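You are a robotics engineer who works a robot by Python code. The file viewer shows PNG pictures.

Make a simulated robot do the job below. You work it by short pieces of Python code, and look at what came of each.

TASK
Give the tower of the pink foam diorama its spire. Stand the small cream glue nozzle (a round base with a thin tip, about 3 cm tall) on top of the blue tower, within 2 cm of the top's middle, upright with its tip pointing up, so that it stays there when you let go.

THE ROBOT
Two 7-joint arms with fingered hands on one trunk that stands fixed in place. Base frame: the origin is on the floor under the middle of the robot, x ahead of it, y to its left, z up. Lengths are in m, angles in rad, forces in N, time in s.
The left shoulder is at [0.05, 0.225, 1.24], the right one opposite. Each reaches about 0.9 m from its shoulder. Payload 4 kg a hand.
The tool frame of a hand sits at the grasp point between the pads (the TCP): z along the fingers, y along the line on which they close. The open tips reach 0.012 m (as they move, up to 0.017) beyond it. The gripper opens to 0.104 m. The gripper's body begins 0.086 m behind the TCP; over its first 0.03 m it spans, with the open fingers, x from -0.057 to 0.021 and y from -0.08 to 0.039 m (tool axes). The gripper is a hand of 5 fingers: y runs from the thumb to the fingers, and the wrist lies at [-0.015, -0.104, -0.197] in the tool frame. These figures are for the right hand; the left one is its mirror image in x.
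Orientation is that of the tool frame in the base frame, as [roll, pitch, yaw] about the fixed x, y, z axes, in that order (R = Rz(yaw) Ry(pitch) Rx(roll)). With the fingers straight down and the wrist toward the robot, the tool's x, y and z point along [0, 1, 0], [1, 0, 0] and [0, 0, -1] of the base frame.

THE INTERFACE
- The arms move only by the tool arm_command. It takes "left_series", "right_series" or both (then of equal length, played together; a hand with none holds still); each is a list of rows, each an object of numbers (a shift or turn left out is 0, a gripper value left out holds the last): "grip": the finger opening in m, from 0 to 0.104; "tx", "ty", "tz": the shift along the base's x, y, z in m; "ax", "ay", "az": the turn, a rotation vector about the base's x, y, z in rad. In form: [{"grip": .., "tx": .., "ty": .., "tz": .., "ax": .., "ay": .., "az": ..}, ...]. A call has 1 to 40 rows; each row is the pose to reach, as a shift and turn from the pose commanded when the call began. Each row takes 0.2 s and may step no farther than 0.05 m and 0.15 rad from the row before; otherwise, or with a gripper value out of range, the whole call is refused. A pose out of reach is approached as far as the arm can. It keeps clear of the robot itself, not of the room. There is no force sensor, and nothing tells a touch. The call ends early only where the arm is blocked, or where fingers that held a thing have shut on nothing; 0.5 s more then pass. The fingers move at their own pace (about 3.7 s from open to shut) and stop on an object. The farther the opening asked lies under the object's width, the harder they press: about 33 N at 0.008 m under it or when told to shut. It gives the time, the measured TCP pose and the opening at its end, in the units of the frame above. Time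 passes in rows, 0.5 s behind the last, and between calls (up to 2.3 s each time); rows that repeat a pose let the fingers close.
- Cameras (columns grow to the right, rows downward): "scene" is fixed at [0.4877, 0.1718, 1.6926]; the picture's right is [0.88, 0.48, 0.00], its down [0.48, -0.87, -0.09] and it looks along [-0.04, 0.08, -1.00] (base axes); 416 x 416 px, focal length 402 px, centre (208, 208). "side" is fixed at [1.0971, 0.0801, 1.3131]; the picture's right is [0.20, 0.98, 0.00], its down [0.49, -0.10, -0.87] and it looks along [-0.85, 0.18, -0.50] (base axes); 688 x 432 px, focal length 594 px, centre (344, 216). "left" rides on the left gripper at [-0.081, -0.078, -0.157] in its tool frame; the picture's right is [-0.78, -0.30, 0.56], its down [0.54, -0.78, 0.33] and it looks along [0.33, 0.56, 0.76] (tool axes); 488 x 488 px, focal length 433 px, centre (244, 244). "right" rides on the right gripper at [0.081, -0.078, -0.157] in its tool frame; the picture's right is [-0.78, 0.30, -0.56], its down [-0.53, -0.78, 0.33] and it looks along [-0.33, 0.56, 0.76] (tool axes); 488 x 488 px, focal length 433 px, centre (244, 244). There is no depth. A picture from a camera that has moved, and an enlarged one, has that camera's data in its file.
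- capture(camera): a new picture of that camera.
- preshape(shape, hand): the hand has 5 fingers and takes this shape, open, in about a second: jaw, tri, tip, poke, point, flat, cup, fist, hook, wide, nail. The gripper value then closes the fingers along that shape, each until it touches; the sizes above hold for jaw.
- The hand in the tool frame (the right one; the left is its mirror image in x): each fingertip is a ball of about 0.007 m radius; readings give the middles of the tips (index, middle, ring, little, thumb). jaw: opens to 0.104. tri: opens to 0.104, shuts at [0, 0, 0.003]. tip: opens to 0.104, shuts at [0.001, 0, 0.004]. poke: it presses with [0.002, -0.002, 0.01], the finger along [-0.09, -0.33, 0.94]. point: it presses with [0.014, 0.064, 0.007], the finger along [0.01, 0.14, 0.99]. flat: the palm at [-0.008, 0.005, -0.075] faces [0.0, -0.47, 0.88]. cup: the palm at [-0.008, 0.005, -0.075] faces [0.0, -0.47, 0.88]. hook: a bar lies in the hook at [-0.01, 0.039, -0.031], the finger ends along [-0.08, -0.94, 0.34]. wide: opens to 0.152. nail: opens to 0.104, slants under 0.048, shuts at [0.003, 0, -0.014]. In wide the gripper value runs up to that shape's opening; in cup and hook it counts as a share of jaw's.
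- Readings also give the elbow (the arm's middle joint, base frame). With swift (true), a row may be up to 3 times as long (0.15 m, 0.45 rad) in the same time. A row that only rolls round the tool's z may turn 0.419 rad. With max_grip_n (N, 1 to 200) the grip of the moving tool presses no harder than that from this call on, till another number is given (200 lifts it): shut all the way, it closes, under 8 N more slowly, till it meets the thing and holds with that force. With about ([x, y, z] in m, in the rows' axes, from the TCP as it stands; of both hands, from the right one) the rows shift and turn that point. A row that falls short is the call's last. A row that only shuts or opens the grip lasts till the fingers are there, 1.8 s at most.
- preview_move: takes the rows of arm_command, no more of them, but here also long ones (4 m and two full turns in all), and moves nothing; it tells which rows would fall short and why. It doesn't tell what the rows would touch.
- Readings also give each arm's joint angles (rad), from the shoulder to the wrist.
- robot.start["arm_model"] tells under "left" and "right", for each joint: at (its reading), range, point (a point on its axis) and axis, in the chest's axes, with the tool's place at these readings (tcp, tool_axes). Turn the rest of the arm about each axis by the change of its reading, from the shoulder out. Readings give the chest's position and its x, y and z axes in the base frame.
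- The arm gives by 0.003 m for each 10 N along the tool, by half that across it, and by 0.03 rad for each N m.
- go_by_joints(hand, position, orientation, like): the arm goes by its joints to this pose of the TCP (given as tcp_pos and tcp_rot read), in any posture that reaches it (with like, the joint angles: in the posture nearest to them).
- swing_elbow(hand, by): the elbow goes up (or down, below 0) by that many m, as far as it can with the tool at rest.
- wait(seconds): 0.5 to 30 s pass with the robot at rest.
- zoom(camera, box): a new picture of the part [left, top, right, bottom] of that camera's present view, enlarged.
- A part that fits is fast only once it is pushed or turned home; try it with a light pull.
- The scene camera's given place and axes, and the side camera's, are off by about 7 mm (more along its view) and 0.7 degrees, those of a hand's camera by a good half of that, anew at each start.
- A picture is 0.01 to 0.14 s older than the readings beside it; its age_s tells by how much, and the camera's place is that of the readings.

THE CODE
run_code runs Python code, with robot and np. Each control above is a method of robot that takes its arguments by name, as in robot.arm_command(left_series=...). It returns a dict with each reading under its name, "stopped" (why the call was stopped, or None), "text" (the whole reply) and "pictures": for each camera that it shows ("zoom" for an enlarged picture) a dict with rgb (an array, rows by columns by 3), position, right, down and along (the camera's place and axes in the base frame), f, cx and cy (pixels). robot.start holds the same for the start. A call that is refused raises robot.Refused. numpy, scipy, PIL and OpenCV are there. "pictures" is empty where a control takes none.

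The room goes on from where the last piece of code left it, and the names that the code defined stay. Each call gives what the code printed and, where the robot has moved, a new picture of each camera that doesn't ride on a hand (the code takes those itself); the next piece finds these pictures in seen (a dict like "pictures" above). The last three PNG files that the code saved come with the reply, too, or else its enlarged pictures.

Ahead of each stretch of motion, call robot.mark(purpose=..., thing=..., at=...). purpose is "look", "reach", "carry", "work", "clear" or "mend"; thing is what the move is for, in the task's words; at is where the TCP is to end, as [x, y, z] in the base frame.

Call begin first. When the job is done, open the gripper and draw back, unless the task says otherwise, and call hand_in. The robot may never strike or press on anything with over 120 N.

Request:
begin()

```text
The code runs in /workdir/runs/start0.
time: 0.0
left_tcp_pos: [0.4193, 0.4823, 1.0828]
left_tcp_rot: [-3.141, -0.001, 2.059]
left_grip_width: 0.1036
left_shape: jaw
left_fingertips: [[-0.0055, 0.058, 0.0031], [0.0104, 0.0594, 0.0036], [0.0276, 0.0603, 0.0002], [0.0422, 0.0571, -0.019], [0.0003, -0.0587, 0.0027]]
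left_joint angles: [-0.232, 1.257, 0.578, 2.175, 0.983, -1.595, 0.824]
left_elbow: [0.0453, 0.5583, 1.143]
right_tcp_pos: [0.574, -0.0008, 1.0752]
right_tcp_rot: [-3.139, -0.001, 2.059]
right_grip_width: 0.1038
right_shape: jaw
right_fingertips: [[0.0052, 0.0577, 0.0034], [-0.0106, 0.0586, 0.0039], [-0.0287, 0.0595, -0.0004], [-0.0424, 0.0572, -0.0195], [-0.0003, -0.0587, 0.0017]]
right_joint angles: [1.145, 0.328, -0.925, 1.742, 0.81, -1.571, 0.585]
right_elbow: [0.363, -0.3241, 1.1114]
chest position: [0.0009, -0.0001, 1.2403]
chest axes: [[1.0, 0.0, 0.0], [0.0, 1.0, 0.0], [0.0, 0.0, 1.0]]
at 0 s; pictures: scene, side
```

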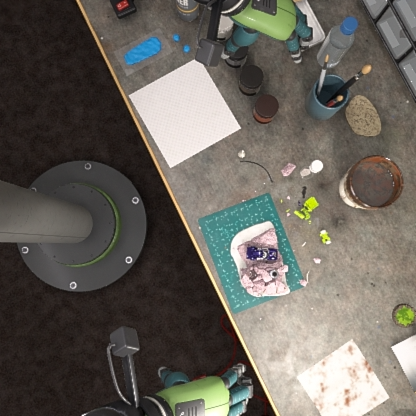

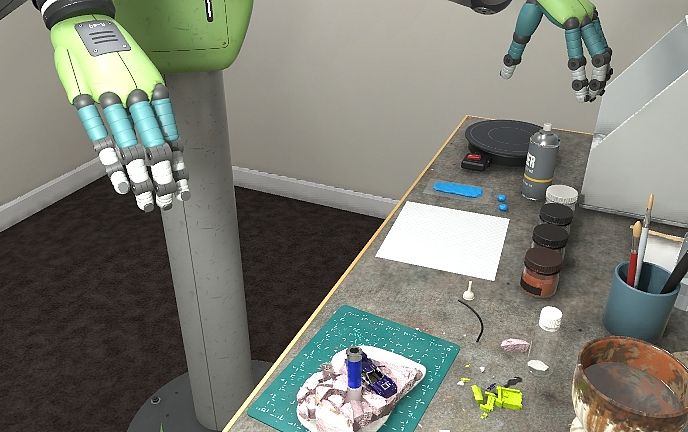

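```python
from PIL import Image
print(robot.start.keys())
for k,v in robot.start['pictures'].items():
    print(k,{a:b for a,b in v.items() if a!='rgb'})
print(robot.start['arm_model'])
def zm(cam,box,name):
    r=robot.zoom(camera=cam,box=box); p=r['pictures']['zoom']
    Image.fromarray(np.asarray(p['rgb']).astype(np.uint8)).save(name)
    print(name,p['rgb'].shape,{a:b for a,b in p.items() if a!='rgb'})
    return p
z1=zm('side',[430,255,510,335],'a.png')
z2=zm('side',[305,325,405,425],'b.png')
z3=zm('scene',[210,125,280,195],'c.png')
```

```text
dict_keys(['stopped', 'text', 'time', 'left_tcp_pos', 'left_tcp_rot', 'left_grip_width', 'left_shape', 'left_fingertips', 'left_joint angles', 'left_elbow', 'right_tcp_pos', 'right_tcp_rot', 'right_grip_width', 'right_shape', 'right_fingertips', 'right_joint angles', 'right_elbow', 'chest position', 'chest axes', 'pictures', 'arm_model'])
scene {'position': array([0.4877, 0.1718, 1.6926]), 'right': array([0.8751, 0.484 , 0.    ]), 'down': array([ 0.4822, -0.8718, -0.0865]), 'along': array([-0.0419,  0.0757, -0.9963]), 'f': 402.4, 'cx': 208.0, 'cy': 208.0, 'age_s': 0.065}
right {'position': array([0.4681, 0.0355, 1.2324]), 'right': array([ 0.6253, -0.5472,  0.5565]), 'down': array([-0.4354, -0.8363, -0.3331]), 'along': array([ 0.6477, -0.034 , -0.7611]), 'f': 432.7, 'cx': 244.0, 'cy': 244.0, 'age_s': 0.029}
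left {'position': array([0.3889, 0.3735, 1.2401]), 'right': array([ 0.1035, -0.8238, -0.5573]), 'down': array([-0.9368,  0.1076, -0.333 ]), 'along': array([ 0.3343,  0.5566, -0.7606]), 'f': 432.7, 'cx': 244.0, 'cy': 244.0, 'age_s': 0.016}
side {'position': array([1.0971, 0.0801, 1.3131]), 'right': array([0.2025, 0.9793, 0.    ]), 'down': array([ 0.4853, -0.1004, -0.8686]), 'along': array([-0.8506,  0.1759, -0.4955]), 'f': 593.5, 'cx': 344.0, 'cy': 216.0, 'age_s': 0.07}
{'left': {'at': [-0.23143, 1.25646, 0.57718, 2.17451, 0.98245, -1.59558, 0.82414], 'range': [[-1.15192, 2.96706], [-0.40143, 2.56563], [-2.56563, 2.56563], [0.03491, 2.51327], [-2.86234, 2.86234], [-2.00713, 2.00713], [-3.00197, 3.00197]], 'point': [[0.05, 0.155, 0.0], [0.05, 0.225, 0.0], [0.0426, 0.3249, -0.0316], [0.0439, 0.5612, -0.0991], [0.1388, 0.5365, -0.0552], [0.3205, 0.4465, 0.0409], [0.3498, 0.462, -0.003]], 'axis': [[0.0, -1.0, 0.0], [0.9733, 0.0, -0.2295], [0.0709, -0.951, 0.3009], [0.3483, -0.259, -0.9009], [-0.8098, 0.401, -0.4283], [-0.1995, -0.8747, -0.4417], [-0.5316, -0.282, 0.7987]], 'slides': [False, False, False, False, False, False, False], 'tcp': [0.4198, 0.4822, -0.1564], 'tool_axes': [[-0.4687, 0.8834, 0.0], [0.8834, 0.4687, -0.0001], [-0.0001, -0.0001, -1.0]]}, 'right': {'at': [1.14563, 0.3283, -0.92537, 1.74201, 0.81036, -1.57097, 0.58521], 'range': [[-1.15192, 2.96706], [-0.40143, 2.56563], [-2.56563, 2.56563], [0.03491, 2.51327], [-2.86234, 2.86234], [-2.00713, 2.00713], [-3.00197, 3.00197]], 'point': [[0.05, -0.155, 0.0], [0.05, -0.225, 0.0], [0.1406, -0.2588, -0.041], [0.3615, -0.3227, -0.1278], [0.4148, -0.242, -0.081], [0.4886, -0.0625, 0.0316], [0.5179, -0.0469, -0.0124]], 'axis': [[0.0, -1.0, 0.0], [-0.4125, 0.0, -0.911], [0.8623, -0.3224, -0.3905], [0.1529, -0.5694, 0.8077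], [0.3288, 0.8001, 0.5018], [0.7806, -0.5293, 0.3325], [0.5315, 0.2822, -0.7986]], 'slides': [False, False, False, False, False, False, False], 'tcp': [0.5738, -0.0002, -0.1657], 'tool_axes': [[-0.469, 0.8832, 0.0], [0.8832, 0.469, 0.0], [0.0, 0.0, -1.0]]}}
a.png (432, 688, 3) {'position': array([1.0971, 0.0801, 1.3131]), 'right': array([0.2025, 0.9793, 0.    ]), 'down': array([ 0.4853, -0.1004, -0.8686]), 'along': array([-0.8506,  0.1759, -0.4955]), 'f': 3204.7, 'cx': -336.4, 'cy': -210.6, 'age_s': 0.07}
b.png (432, 688, 3) {'position': array([1.0971, 0.0801, 1.3131]), 'right': array([0.2025, 0.9793, 0.    ]), 'down': array([ 0.4853, -0.1004, -0.8686]), 'along': array([-0.8506,  0.1759, -0.4955]), 'f': 2563.7, 'cx': 296.5, 'cy': -470.9, 'age_s': 0.07}
c.png (416, 416, 3) {'position': array([0.4877, 0.1718, 1.6926]), 'right': array([0.8751, 0.484 , 0.    ]), 'down': array([ 0.4822, -0.8718, -0.0865]), 'along': array([-0.0419,  0.0757, -0.9963]), 'f': 2391.3, 'cx': -11.9, 'cy': 493.3, 'age_s': 0.065}
at 0 s; pictures: a.png, b.png, c.png
```

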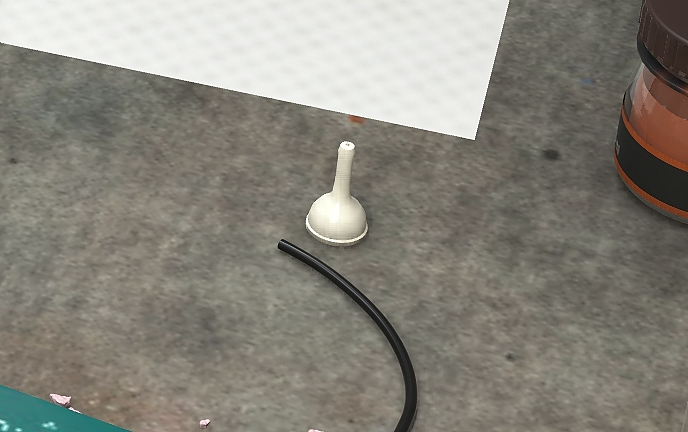

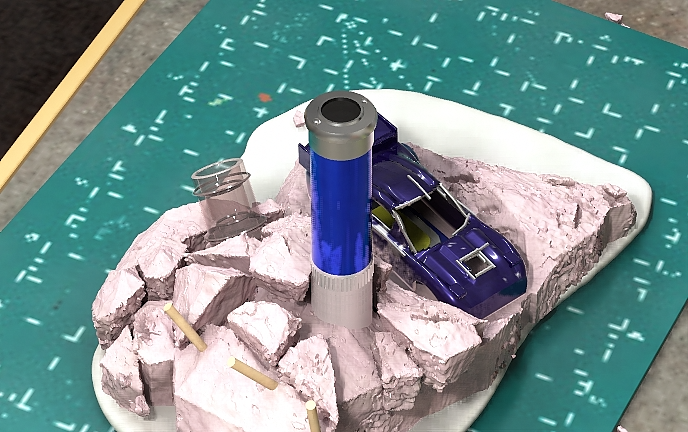

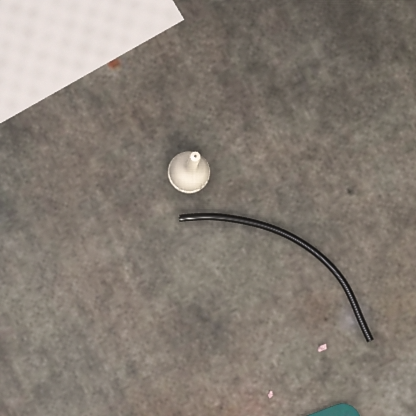

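```python
z4=zm('scene',[235,235,305,305],'a.png')
def cap(cam,name):
    r=robot.capture(camera=cam); p=r['pictures'][cam]
    Image.fromarray(np.asarray(p['rgb']).astype(np.uint8)).save(name)
    print(name,p['rgb'].shape,{a:b for a,b in p.items() if a!='rgb'})
    return p
r0=cap('right','b.png'); l0=cap('left','c.png')
```

```text
a.png (416, 416, 3) {'position': array([0.4877, 0.1718, 1.6926]), 'right': array([0.8751, 0.484 , 0.    ]), 'down': array([ 0.4822, -0.8718, -0.0865]), 'along': array([-0.0419,  0.0757, -0.9963]), 'f': 2391.3, 'cx': -160.5, 'cy': -160.5, 'age_s': 0.065}
b.png (488, 488, 3) {'position': array([0.4681, 0.0355, 1.2324]), 'right': array([ 0.6253, -0.5472,  0.5565]), 'down': array([-0.4354, -0.8363, -0.3331]), 'along': array([ 0.6477, -0.034 , -0.7611]), 'f': 432.7, 'cx': 244.0, 'cy': 244.0, 'age_s': 0.029}
c.png (488, 488, 3) {'position': array([0.3889, 0.3735, 1.2401]), 'right': array([ 0.1035, -0.8238, -0.5573]), 'down': array([-0.9368,  0.1076, -0.333 ]), 'along': array([ 0.3343,  0.5566, -0.7606]), 'f': 432.7, 'cx': 244.0, 'cy': 244.0, 'age_s': 0.016}
at 0 s; pictures: a.png, b.png, c.png
```

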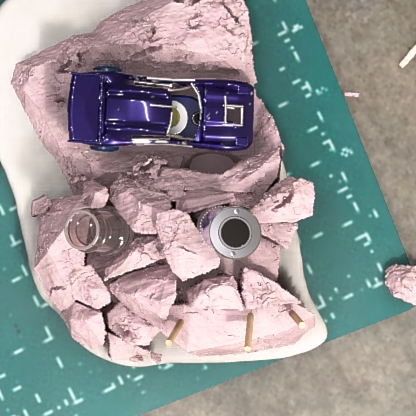

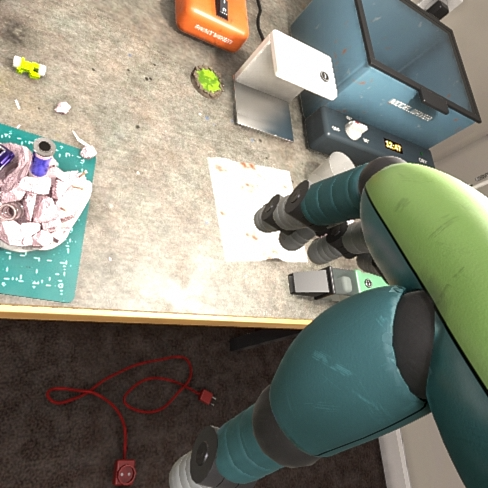

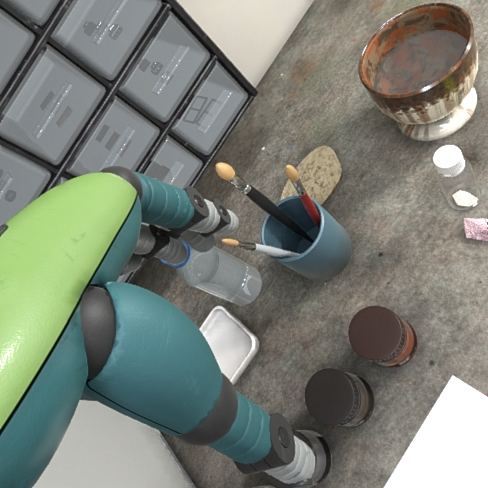

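```python
def ray(p,u,v):
    d=np.array(p['along'])+np.array(p['right'])*(u-p['cx'])/p['f']+np.array(p['down'])*(v-p['cy'])/p['f']
    return np.array(p['position']),d/np.linalg.norm(d)
def tri(*rs):
    A=np.zeros((3,3));b=np.zeros(3)
    for o,d in rs:
        M=np.eye(3)-np.outer(d,d);A+=M;b+=M@o
    x=np.linalg.solve(A,b)
    return x.round(4),[round(float(np.linalg.norm(np.cross(x-o,d))),4) for o,d in rs]
def proj(p,x):
    d=np.array(x)-p['position'];z=d@p['along']
    return np.array([p['cx']+p['f']*(d@p['right'])/z,p['cy']+p['f']*(d@p['down'])/z])
def onz(p,u,v,z):
    o,d=ray(p,u,v);return o+d*(z-o[2])/d[2]
print('tip',tri(ray(z1,347,145),ray(z3,195,156)))
print('base',tri(ray(z1,337,224),ray(z3,189,172)))
print('tube end',tri(ray(z1,279,244),ray(z3,180,218)))
print('paper corner',tri(ray(z1,475,139),ray(z3,184,20)), tri(ray(z1,475,139),ray(z3,184,20),ray(l0,453,375)))
print('tower',tri(ray(z2,341,109),ray(z4,235,233)),tri(ray(z2,341,109),ray(z4,235,233),ray(r0,45,147)))
z5=zm('side',[450,275,490,305],'a.png')
z6=zm('side',[335,340,375,370],'b.png')
z7=zm('right',[0,115,90,205],'c.png')
```

```text
tip (array([0.4584, 0.3917, 0.8115]), [0.0046, 0.0046])
base (array([0.4585, 0.3916, 0.7856]), [0.0048, 0.0048])
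tube end (array([0.4639, 0.3736, 0.7859]), [0.0043, 0.0043])
paper corner (array([0.4284, 0.4442, 0.7842]), [0.0054, 0.0054]) (array([0.4284, 0.4466, 0.7837]), [0.0033, 0.0075, 0.0042])
tower (array([0.6348, 0.1842, 0.8795]), [0.0026, 0.0026]) (array([0.6363, 0.1845, 0.8822]), [0.0021, 0.0037, 0.0021])
a.png (432, 688, 3) {'position': array([1.0971, 0.0801, 1.3131]), 'right': array([0.2025, 0.9793, 0.    ]), 'down': array([ 0.4853, -0.1004, -0.8686]), 'along': array([-0.8506,  0.1759, -0.4955]), 'f': 8545.8, 'cx': -1470.4, 'cy': -849.6, 'age_s': 0.07}
b.png (432, 688, 3) {'position': array([1.0971, 0.0801, 1.3131]), 'right': array([0.2025, 0.9793, 0.    ]), 'down': array([ 0.4853, -0.1004, -0.8686]), 'along': array([-0.8506,  0.1759, -0.4955]), 'f': 8545.8, 'cx': 185.6, 'cy': -1785.6, 'age_s': 0.07}
c.png (488, 488, 3) {'position': array([0.4681, 0.0355, 1.2324]), 'right': array([ 0.6253, -0.5472,  0.5565]), 'down': array([-0.4354, -0.8363, -0.3331]), 'along': array([ 0.6477, -0.034 , -0.7611]), 'f': 2346.3, 'cx': 1323.0, 'cy': 699.5, 'age_s': 0.029}
at 0 s; pictures: a.png, b.png, c.png
```

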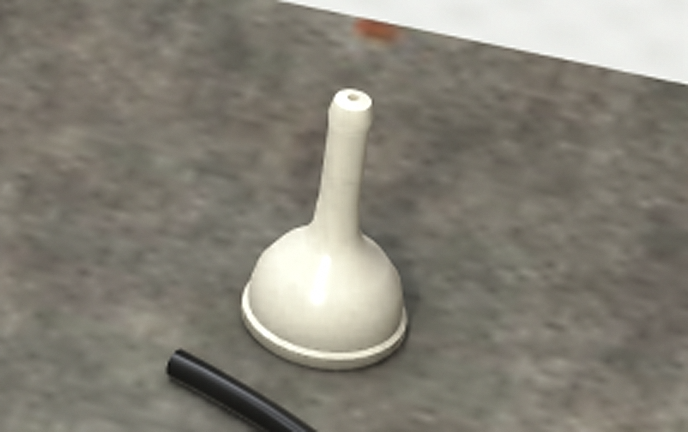

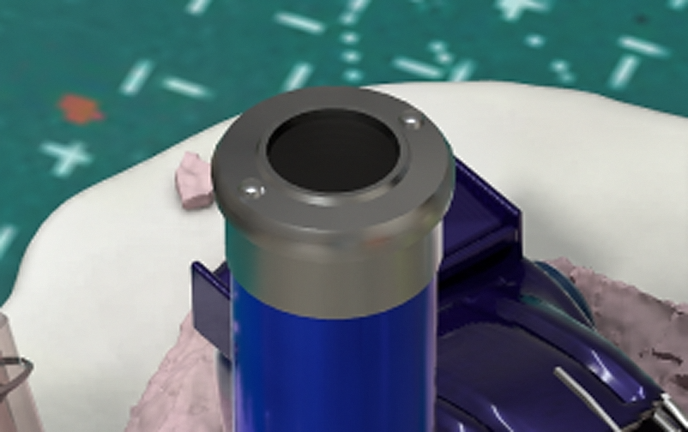

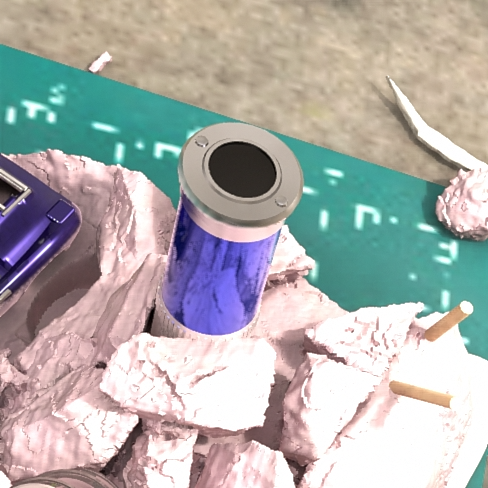

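```python
from scipy.spatial.transform import Rotation as Rot
S=robot.start['pictures']
print('brown jar',tri(ray(S['scene'],266,107),ray(S['side'],544,258),ray(l0,378,334)))
print('black jar',tri(ray(S['scene'],251,77),ray(S['side'],551,233),ray(l0,335,398)))
print('vial',tri(ray(S['scene'],317,166),ray(S['side'],551,313),ray(l0,448,157)))
p0=np.array(robot.start['left_tcp_pos'])
def row(d,a=(0,0,0),g=None):
    r=dict(tx=float(d[0]),ty=float(d[1]),tz=float(d[2]),ax=float(a[0]),ay=float(a[1]),az=float(a[2]))
    if g is not None:r['grip']=float(g)
    return r
pv=robot.preview_move(left_series=[row(np.array([0.458,0.392,0.86])-p0,(0,0,-0.3)),row(np.array([0.458,0.392,0.808])-p0,(0,0,-0.3)),row(np.array([0.5,0.34,0.94])-p0,(0,0,-0.3)),row(np.array([0.636,0.1845,0.94])-p0,(0,0,-0.3)),row(np.array([0.636,0.1845,0.905])-p0,(0,0,-0.3))])
print(pv['text'])
robot.mark(purpose='reach',thing='cream glue nozzle',at=[0.458,0.392,0.808])
r=robot.preshape(shape='tip',hand='left');print(r['text'])
l1=cap('left','a.png')
zz=zm('side',[480,0,640,120],'b.png')
```

```text
brown jar (array([0.4575, 0.5006, 0.8364]), [0.0085, 0.0054, 0.0032])
black jar (array([0.3974, 0.5428, 0.8374]), [0.0077, 0.0065, 0.0012])
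vial (array([0.6097, 0.4265, 0.869 ]), [0.006, 0.0022, 0.0039])
every row is in reach
left fingertips at the last pose, as now bent (base frame): [[0.695, 0.189, 0.903], [0.692, 0.206, 0.902], [0.69, 0.223, 0.906], [0.684, 0.237, 0.925], [0.579, 0.173, 0.904]]
time: 0.9
left_tcp_pos: [0.4193, 0.4823, 1.0829]
left_tcp_rot: [-3.141, -0.001, 2.059]
left_grip_width: 0.1034
left_shape: tip
left_fingertips: [[-0.0006, 0.0586, 0.0024], [0.0088, -0.0039, -0.0426], [0.0253, -0.0083, -0.0504], [0.0354, -0.0089, -0.0563], [0.0003, -0.0587, 0.0027]]
left_joint angles: [-0.232, 1.257, 0.578, 2.175, 0.983, -1.595, 0.824]
left_elbow: [0.0453, 0.5583, 1.143]
right_tcp_pos: [0.574, -0.0008, 1.0752]
right_tcp_rot: [-3.139, -0.001, 2.059]
right_grip_width: 0.1038
right_shape: jaw
right_fingertips: [[0.0052, 0.0577, 0.0034], [-0.0106, 0.0586, 0.0039], [-0.0287, 0.0595, -0.0004], [-0.0424, 0.0572, -0.0195], [-0.0003, -0.0587, 0.0017]]
right_joint angles: [1.145, 0.328, -0.925, 1.742, 0.81, -1.571, 0.585]
right_elbow: [0.363, -0.3241, 1.1114]
chest position: [0.0009, -0.0001, 1.2403]
chest axes: [[1.0, 0.0, 0.0], [0.0, 1.0, 0.0], [0.0, 0.0, 1.0]]
a.png (488, 488, 3) {'position': array([0.3889, 0.3735, 1.2401]), 'right': array([ 0.1038, -0.8236, -0.5575]), 'down': array([-0.9368,  0.1073, -0.333 ]), 'along': array([ 0.3341,  0.5568, -0.7605]), 'f': 432.7, 'cx': 244.0, 'cy': 244.0, 'age_s': 0.02}
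b.png (432, 688, 3) {'position': array([1.0971, 0.0801, 1.3131]), 'right': array([0.2025, 0.9793, 0.    ]), 'down': array([ 0.4853, -0.1004, -0.8686]), 'along': array([-0.8506,  0.1759, -0.4955]), 'f': 2136.4, 'cx': -433.6, 'cy': 777.6, 'age_s': 0.106}
at 1 s; pictures: scene, side, a.png, b.png
```

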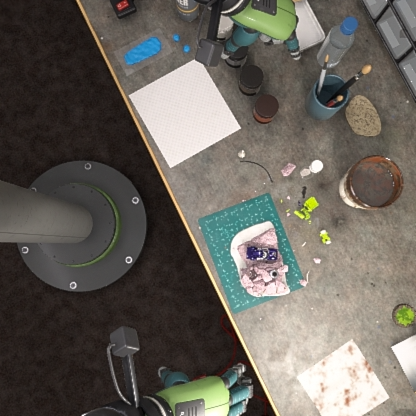

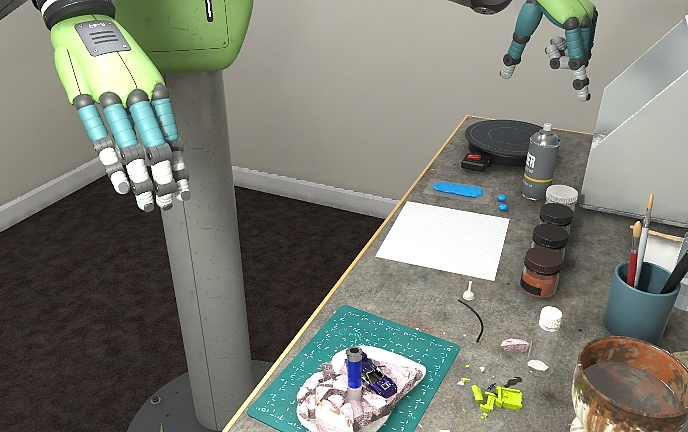

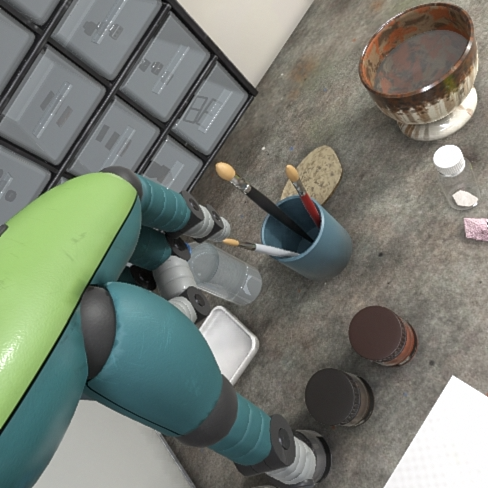

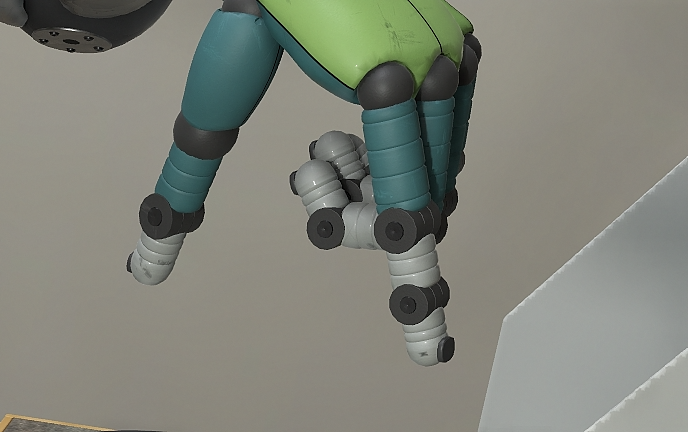

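```python
def ease(n):
    t=np.arange(1,n+1)/n; return t*t*(3-2*t)
def pose(r,h='left'):
    return np.array(r[h+'_tcp_pos']),Rot.from_euler('xyz',r[h+'_tcp_rot']).as_matrix()
def show(r):
    for k in ['stopped','time','left_tcp_pos','left_tcp_rot','left_grip_width','left_fingertips','left_joint angles','left_elbow']: print(k,r[k])
d=np.array([0.458,0.393,0.850])-p0
rows=[row(d*s,(0,0,-0.3*s),0.104+(0.024-0.104)*min(1,(i+1)/14)) for i,s in enumerate(ease(15))]
rA=robot.arm_command(left_series=rows);show(rA)
lA=cap('left','a.png')
lAz=zm('left',[190,270,350,430],'b.png')
sAz=zm('side',[430,225,510,310],'c.png')
```

```text
stopped None
time 4.4
left_tcp_pos [0.4579, 0.3939, 0.8503]
left_tcp_rot [-3.139, 0.0, 1.762]
left_grip_width 0.0251
left_fingertips [[-0.0009, 0.0106, 0.0025], [0.0084, -0.0042, -0.0496], [0.0247, -0.007, -0.0562], [0.0358, -0.0081, -0.0626], [-0.0013, -0.0154, 0.0006]]
left_joint angles [-0.105, 1.019, -0.157, 2.026, 0.534, -1.091, 0.761]
left_elbow [0.0508, 0.5215, 1.0504]
a.png (488, 488, 3) {'position': array([0.3973, 0.2984, 1.0081]), 'right': array([-0.1419, -0.8183, -0.557 ]), 'down': array([-0.8648,  0.3763, -0.3325]), 'along': array([ 0.4817,  0.4344, -0.7611]), 'f': 432.7, 'cx': 244.0, 'cy': 244.0, 'age_s': 0.034}
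b.png (488, 488, 3) {'position': array([0.3973, 0.2984, 1.0081]), 'right': array([-0.1419, -0.8183, -0.557 ]), 'down': array([-0.8648,  0.3763, -0.3325]), 'along': array([ 0.4817,  0.4344, -0.7611]), 'f': 1319.8, 'cx': 164.7, 'cy': -79.3, 'age_s': 0.034}
c.png (432, 688, 3) {'position': array([1.0971, 0.0801, 1.3131]), 'right': array([0.2025, 0.9793, 0.    ]), 'down': array([ 0.4853, -0.1004, -0.8686]), 'along': array([-0.8506,  0.1759, -0.4955]), 'f': 3016.1, 'cx': -296.4, 'cy': -45.7, 'age_s': 0.087}
at 4 s; pictures: scene, side, a.png, b.png, c.png
```

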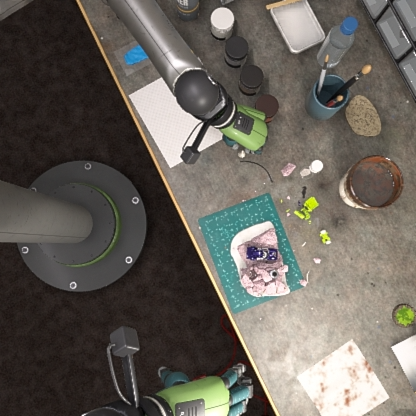

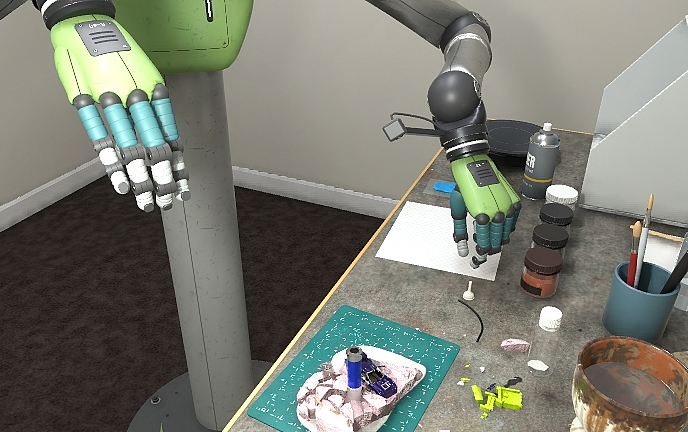

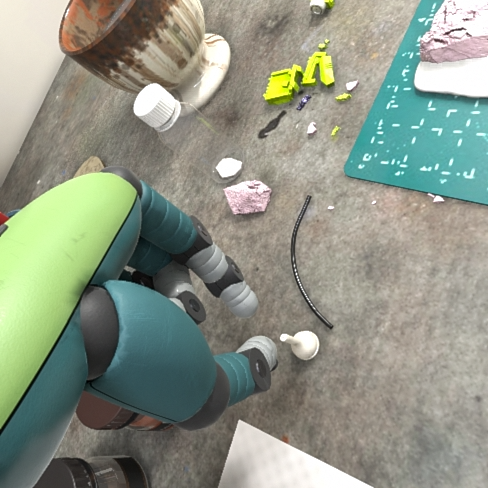

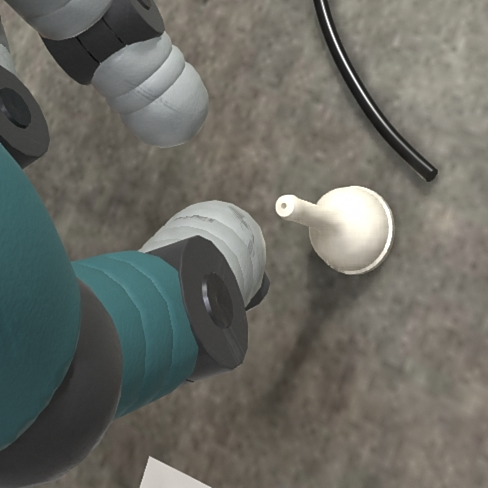

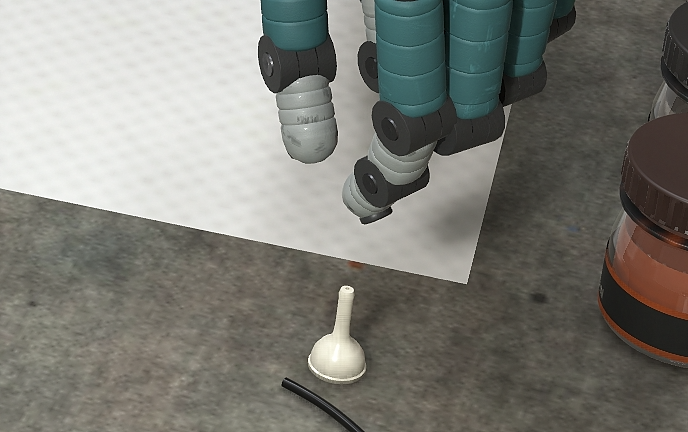

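```python
import cv2
r=robot.capture(camera='left');print(r['text'])
def tips(r):
    p,R=pose(r);f=np.array(r['left_fingertips']);return p+R@f[0],p+R@f[4]
def over(p,pts,name,sc=2):
    im=cv2.resize(np.asarray(p['rgb']).astype(np.uint8),None,fx=sc,fy=sc,interpolation=cv2.INTER_CUBIC)
    for x,rad in pts:
        u=proj(p,x)*sc;z=(np.array(x)-p['position'])@p['along']
        cv2.circle(im,(int(u[0]),int(u[1])),max(1,int(rad*p['f']/z*sc)),(255,0,0),1);cv2.circle(im,(int(u[0]),int(u[1])),2,(255,0,0),-1)
    Image.fromarray(im).save(name)
def zq(cam,box):
    return robot.zoom(camera=cam,box=box)['pictures']['zoom']
iA,tA=tips(rA);print(iA,tA)
lA2=zq('left',[215,270,330,385]); sA2=zq('side',[440,235,500,305]); cA2=zq('scene',[215,120,285,190])
for p,n in((lA2,'a.png'),(sA2,'b.png'),(cA2,'c.png')):
    over(p,[(iA,.007),(tA,.007)],n);print(proj(p,iA)*2,proj(p,tA)*2,p['f'])
```

```text
taken
[0.46847147 0.3950296  0.84777253] [0.44302622 0.38969678 0.84973993]
[248.62946042 300.23495175] [387.47929761 736.04102472] 1836.2
[749.3363874  367.79535019] [620.95454672 235.79429897] 3662.5
[424.41907375 318.06365079] [286.69708036 273.54182357] 2391.3
at 4 s; pictures: a.png, b.png, c.png
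```

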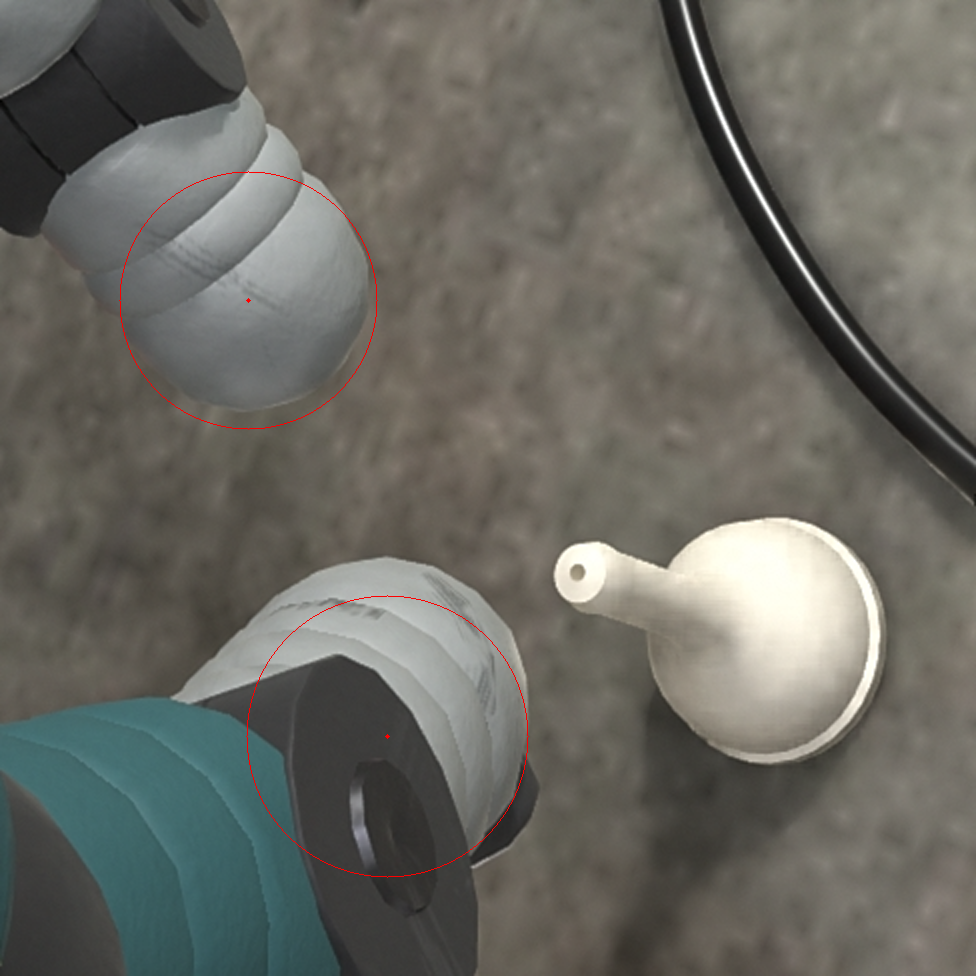

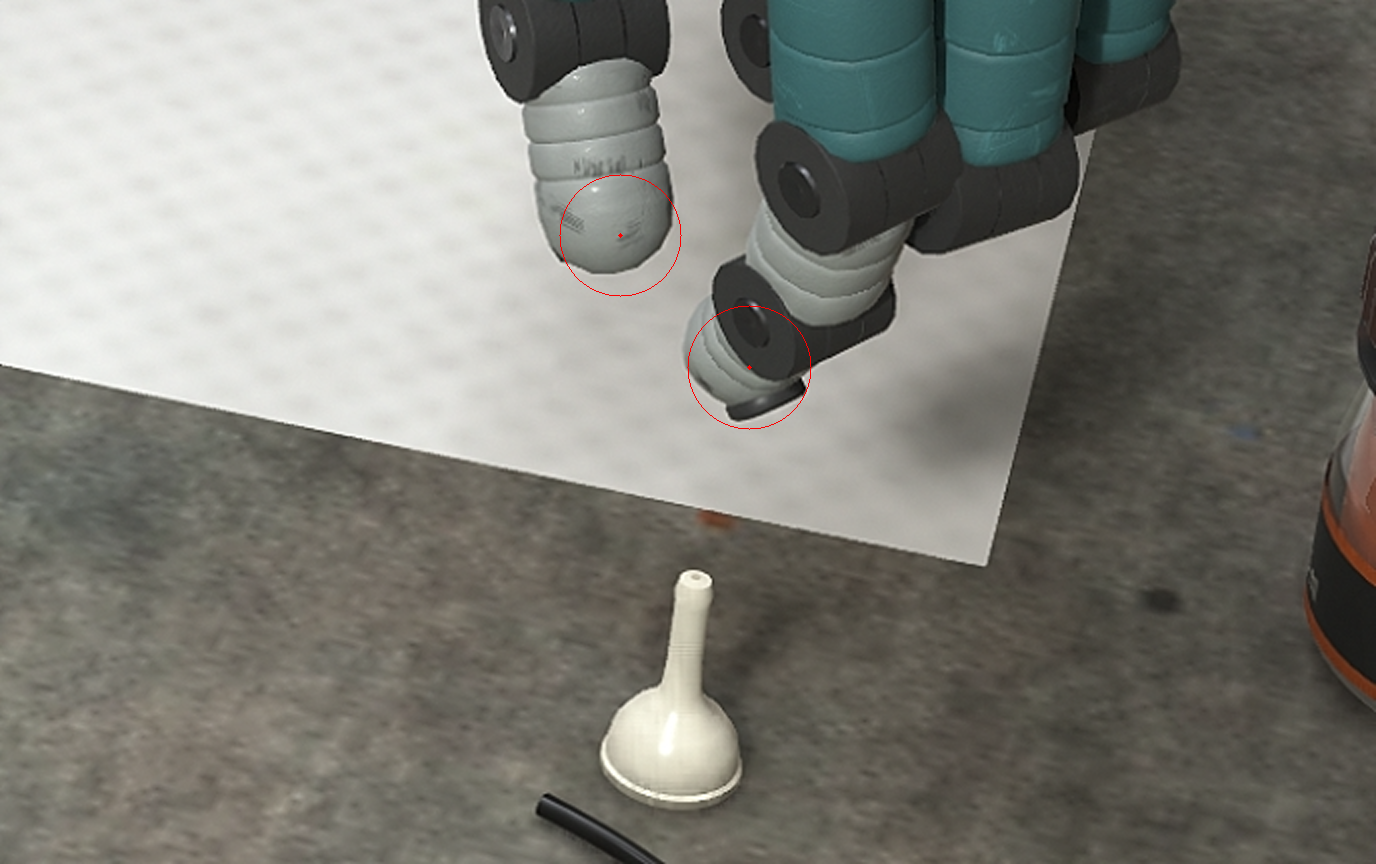

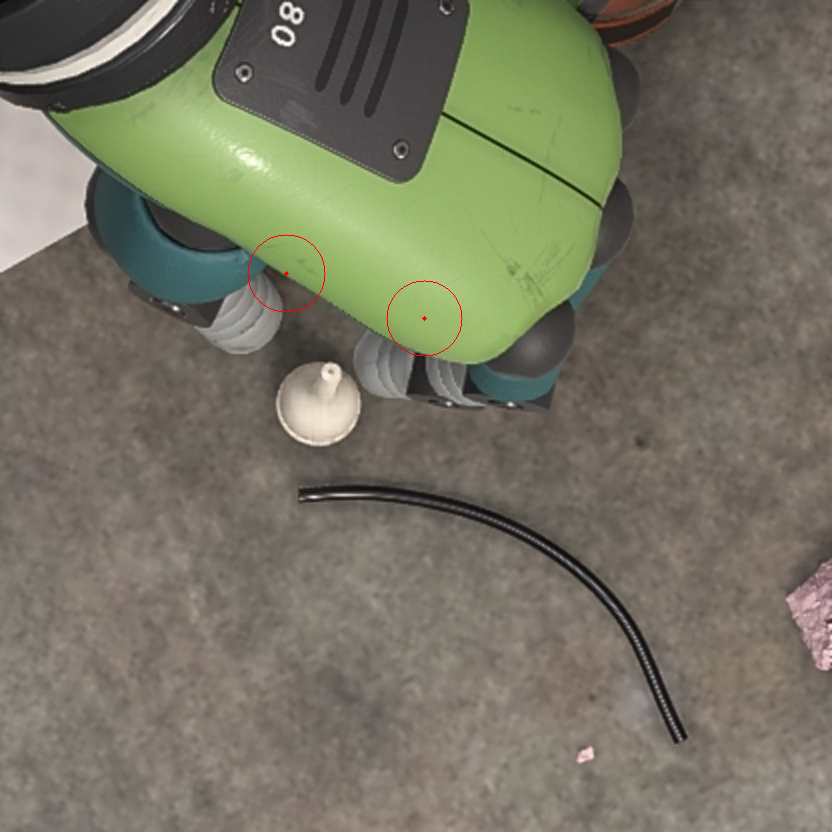

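```python
obs={'l':(lA2,(240,280),(380,705),(577,572),(768,642)),'s':(sA2,(744,346),(605,208),(695,577),(671,763)),'c':(cA2,(392,360),(242,314),(331,371),(319,404))}
R_={k:[] for k in ['i','t','tip','base']}
for k,(p,i,t,tp,bs) in obs.items():
    off=(np.array(i)+np.array(t))/4-(proj(p,iA)+proj(p,tA))/2
    print(k,off,off/p['f'])
    for n,q in zip(['i','t','tip','base'],[i,t,tp,bs]): R_[n].append(ray(p,*(np.array(q)/2-off)))
pA,RA=pose(rA)
for n in R_:
    x,e=tri(*R_[n]);print(n,x,e,(RA.T@(x-pA)).round(4),tri(R_[n][0],R_[n][1])[0],tri(R_[n][2],R_[n][1])[0])
pv=robot.preview_move(left_series=[row((0,0,0))]);print(pv['text'])
```

```text
l [ -4.02718951 -12.81899412] [-0.00219322 -0.00698126]
s [ -5.32273353 -12.39741229] [-0.00145331 -0.00338496]
c [-19.27903853  20.59863141] [-0.00806216  0.00861399]
i [0.4689 0.3955 0.8473] [0.0005, 0.0003, 0.0006] [-0.0005  0.0111  0.003 ] [0.4685 0.3956 0.8472] [0.4695 0.3953 0.8481]
t [0.4426 0.3892 0.8503] [0.0005, 0.0002, 0.0006] [-0.0017 -0.0159  0.    ] [0.4431 0.3891 0.8504] [0.442  0.3894 0.8496]
tip [0.4595 0.3981 0.8086] [0.0001, 0.0002, 0.0003] [0.0038 0.0025 0.0417] [0.4594 0.398  0.8086] [0.4595 0.3982 0.8087]
base [0.4595 0.3983 0.7816] [0.0003, 0.0003, 0.0004] [0.004  0.0026 0.0687] [0.4592 0.3983 0.7816] [0.4597 0.3981 0.7819]
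every row is in reach
left fingertips at the last pose, as now bent (base frame): [[0.47, 0.394, 0.849], [0.453, 0.401, 0.9], [0.447, 0.416, 0.908], [0.444, 0.427, 0.914], [0.444, 0.389, 0.85]]
at 4 s; pictures: scene, side
```

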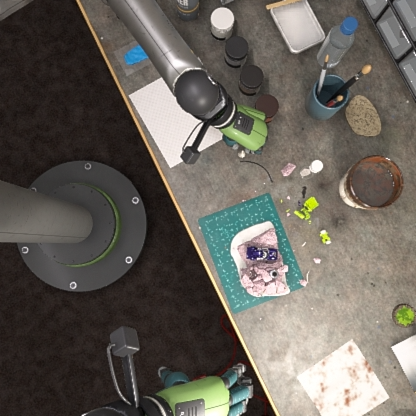

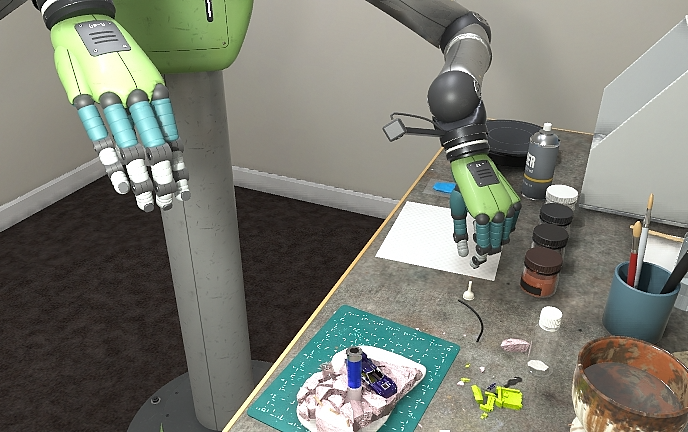

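```python
P=np.array([-0.0011,-0.0021,0.0022])
av=-0.07*RA[:,0]
RB=Rot.from_rotvec(av).as_matrix()@RA
goal=np.array([0.4595,0.3981,0.8015])-RB@P
d=goal-pA;print(goal,d)
robot.mark(purpose='reach',thing='cream glue nozzle',at=goal.tolist())
rows=[]
for i,s in enumerate(ease(7)):
    h=min(1,s*2)
    rows.append(row((d[0]*h,d[1]*h,d[2]*s),av*h))
rB=robot.arm_command(left_series=rows);show(rB)
iB,tB=tips(rB);print(iB,tB)
lB=zq('left',[205,270,320,385]); sB=zq('side',[445,260,495,305]); cB=zq('scene',[215,120,285,190])
for p,n in((lB,'a.png'),(sB,'b.png'),(cB,'c.png')): over(p,[],n)
```

```text
[0.46120252 0.39954997 0.80383645] [ 0.00330252  0.00564997 -0.04646355]
stopped None
time 6.1
left_tcp_pos [0.461, 0.3982, 0.8043]
left_tcp_rot [3.074, -0.002, 1.757]
left_grip_width 0.0239
left_fingertips [[0.0, 0.0188, 0.0033], [0.0092, -0.0041, -0.0464], [0.0248, -0.007, -0.0544], [0.0368, -0.0078, -0.062], [0.0009, -0.0201, 0.0029]]
left_joint angles [-0.164, 0.939, -0.178, 1.941, 0.386, -0.932, 0.761]
left_elbow [0.0353, 0.5059, 1.0299]
[0.47965112 0.40171773 0.80227731] [0.44131684 0.39541645 0.80005085]
at 6 s; pictures: scene, side, a.png, b.png, c.png
```

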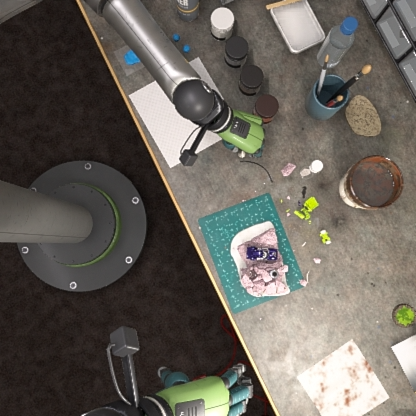

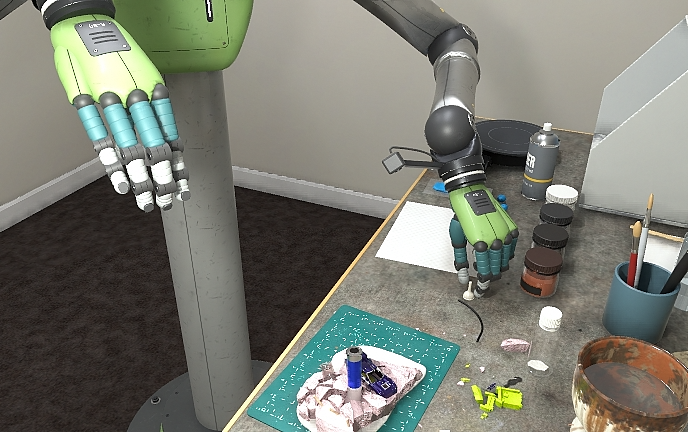

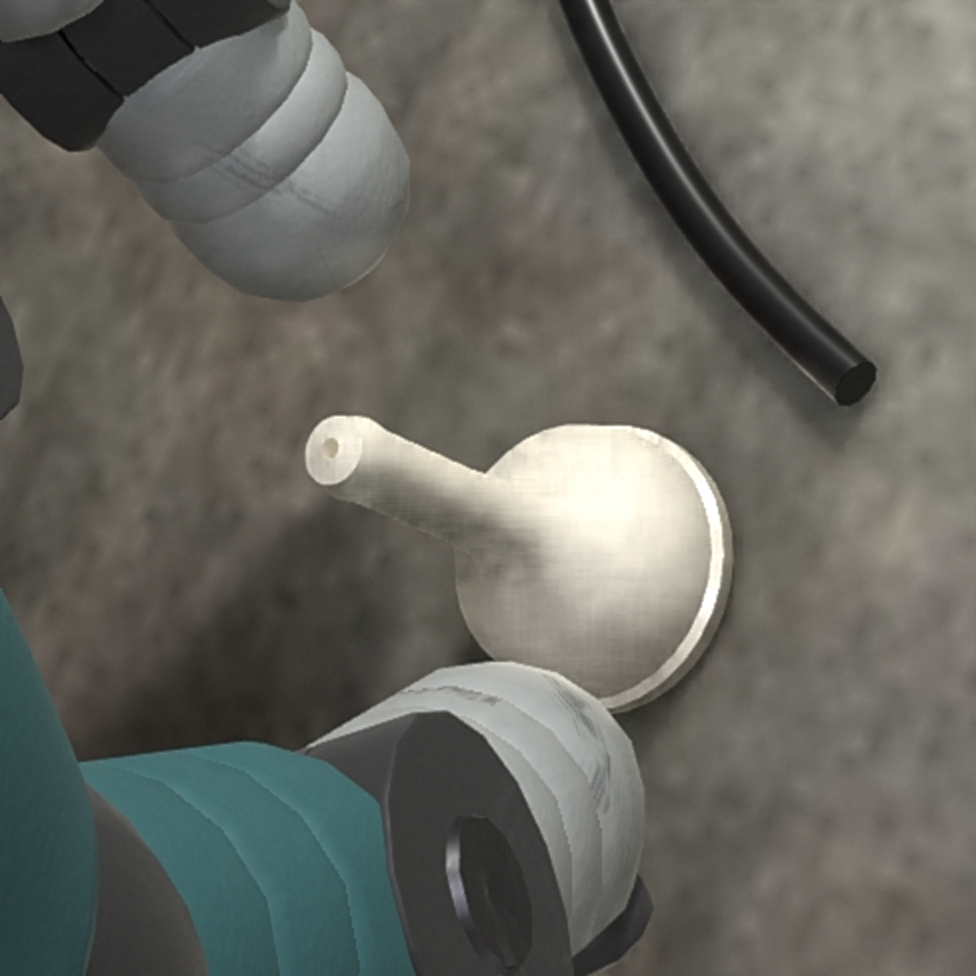

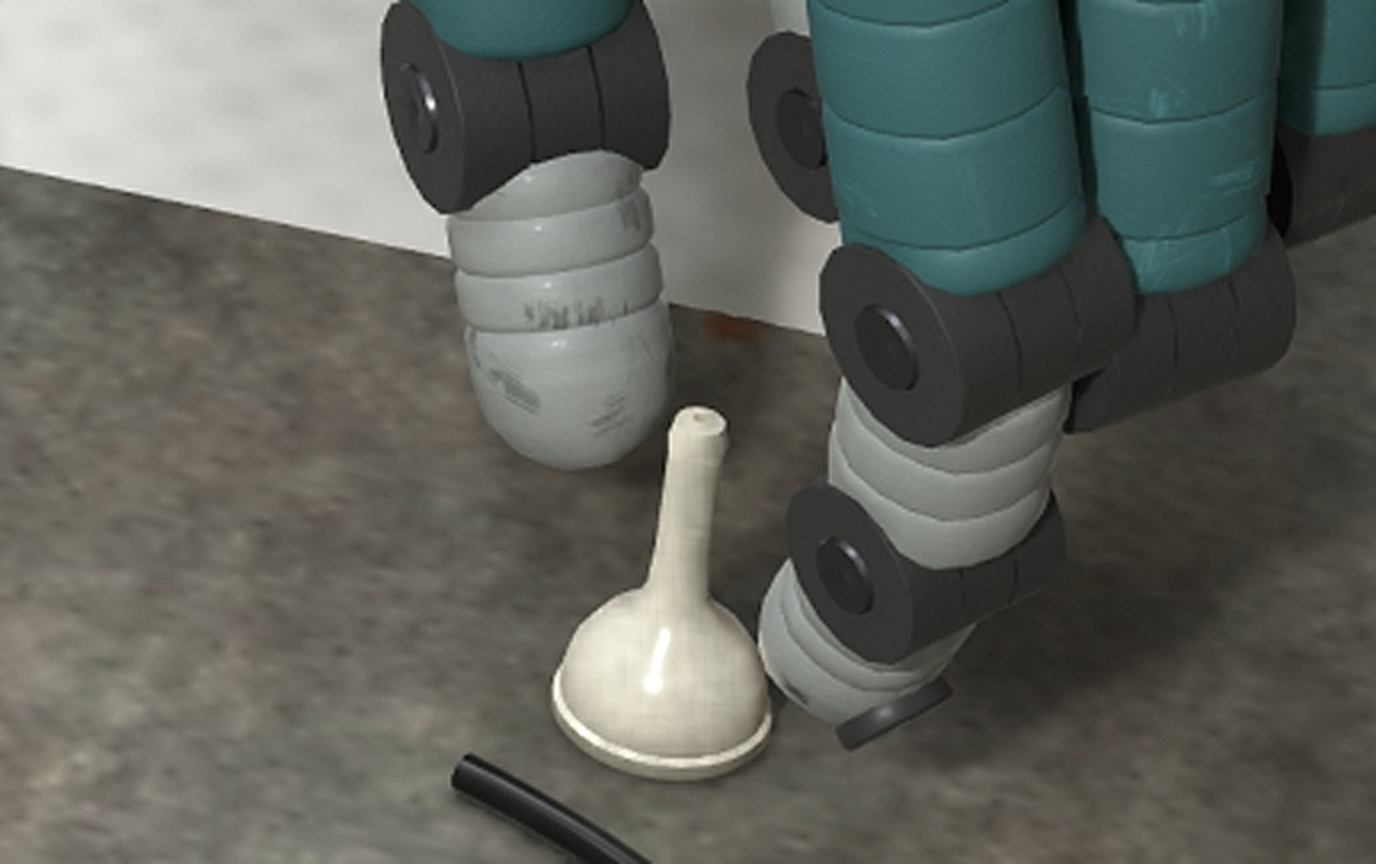

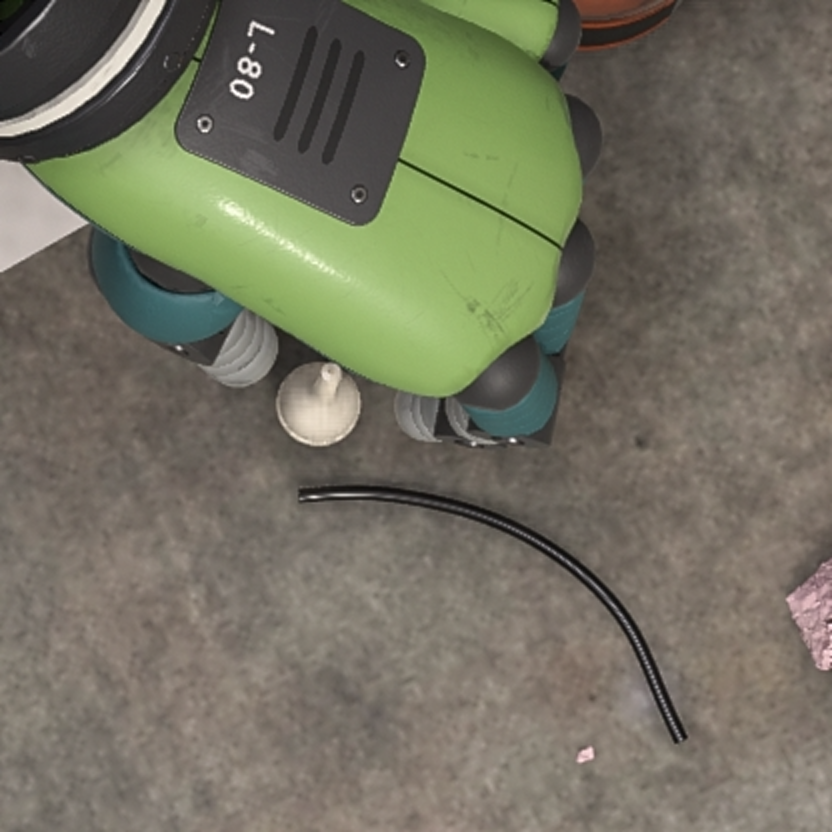

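```python
OFF={'l':np.array([-0.00219,-0.00698]),'s':np.array([-0.00145,-0.00338]),'c':np.array([-0.00806,0.00861])}
def cr(k,p,u,v,sc=2):
    q=np.array([u,v])/sc-OFF[k]*p['f'];return ray(p,*q)
pB,RBm=pose(rB)
res={}
for n,rs in {'i':[cr('l',lB,282,172),cr('s',sB,860,632),cr('c',cB,432,404)],'t':[cr('l',lB,493,812),cr('s',sB,571,368),cr('c',cB,238,346)],'tip':[cr('l',lB,329,448),cr('s',sB,701,417),cr('c',cB,331,371)],'base':[cr('l',lB,598,569),cr('s',sB,663,710),cr('c',cB,319,404)]}.items():
    x,e=tri(*rs);res[n]=x;print(n,x,e,(RBm.T@(x-pB)).round(4))
```

```text
i [0.4788 0.4034 0.802 ] [0.0004, 0.0003, 0.0005] [0.0018 0.0183 0.0035]
t [0.4414 0.396  0.8006] [0.0001, 0.0001, 0.0002] [ 0.0015 -0.0199  0.0024]
tip [0.4593 0.3983 0.8083] [0.0004, 0.0002, 0.0004] [ 0.0004 -0.0014 -0.0041]
base [0.4594 0.3985 0.7813] [0.0003, 0.0003, 0.0004] [ 0.0005 -0.0031  0.0228]
at 6 s; pictures: none, as the robot has not moved
```

```python
robot.mark(purpose='reach',thing='cream glue nozzle',at=pB.tolist())
rC=robot.arm_command(left_series=[row((0,0,0),g=0.0)],max_grip_n=4);show(rC)
lC=zq('left',[205,270,320,385]); sC=zq('side',[445,260,495,305]); cC=zq('scene',[215,120,285,190])
for p,n in((lC,'a.png'),(sC,'b.png'),(cC,'c.png')): over(p,[],n)
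```

```text
stopped None
time 7.8
left_tcp_pos [0.461, 0.3982, 0.8044]
left_tcp_rot [3.071, -0.002, 1.755]
left_grip_width 0.0
left_fingertips [[-0.0017, 0.0085, 0.0059], [0.0089, -0.0038, -0.0525], [0.0258, -0.0068, -0.0588], [0.0361, -0.0086, -0.0656], [0.0005, -0.0063, 0.0028]]
left_joint angles [-0.164, 0.939, -0.176, 1.941, 0.386, -0.932, 0.761]
left_elbow [0.0353, 0.5059, 1.0299]
at 8 s; pictures: scene, side, a.png, b.png, c.png
```

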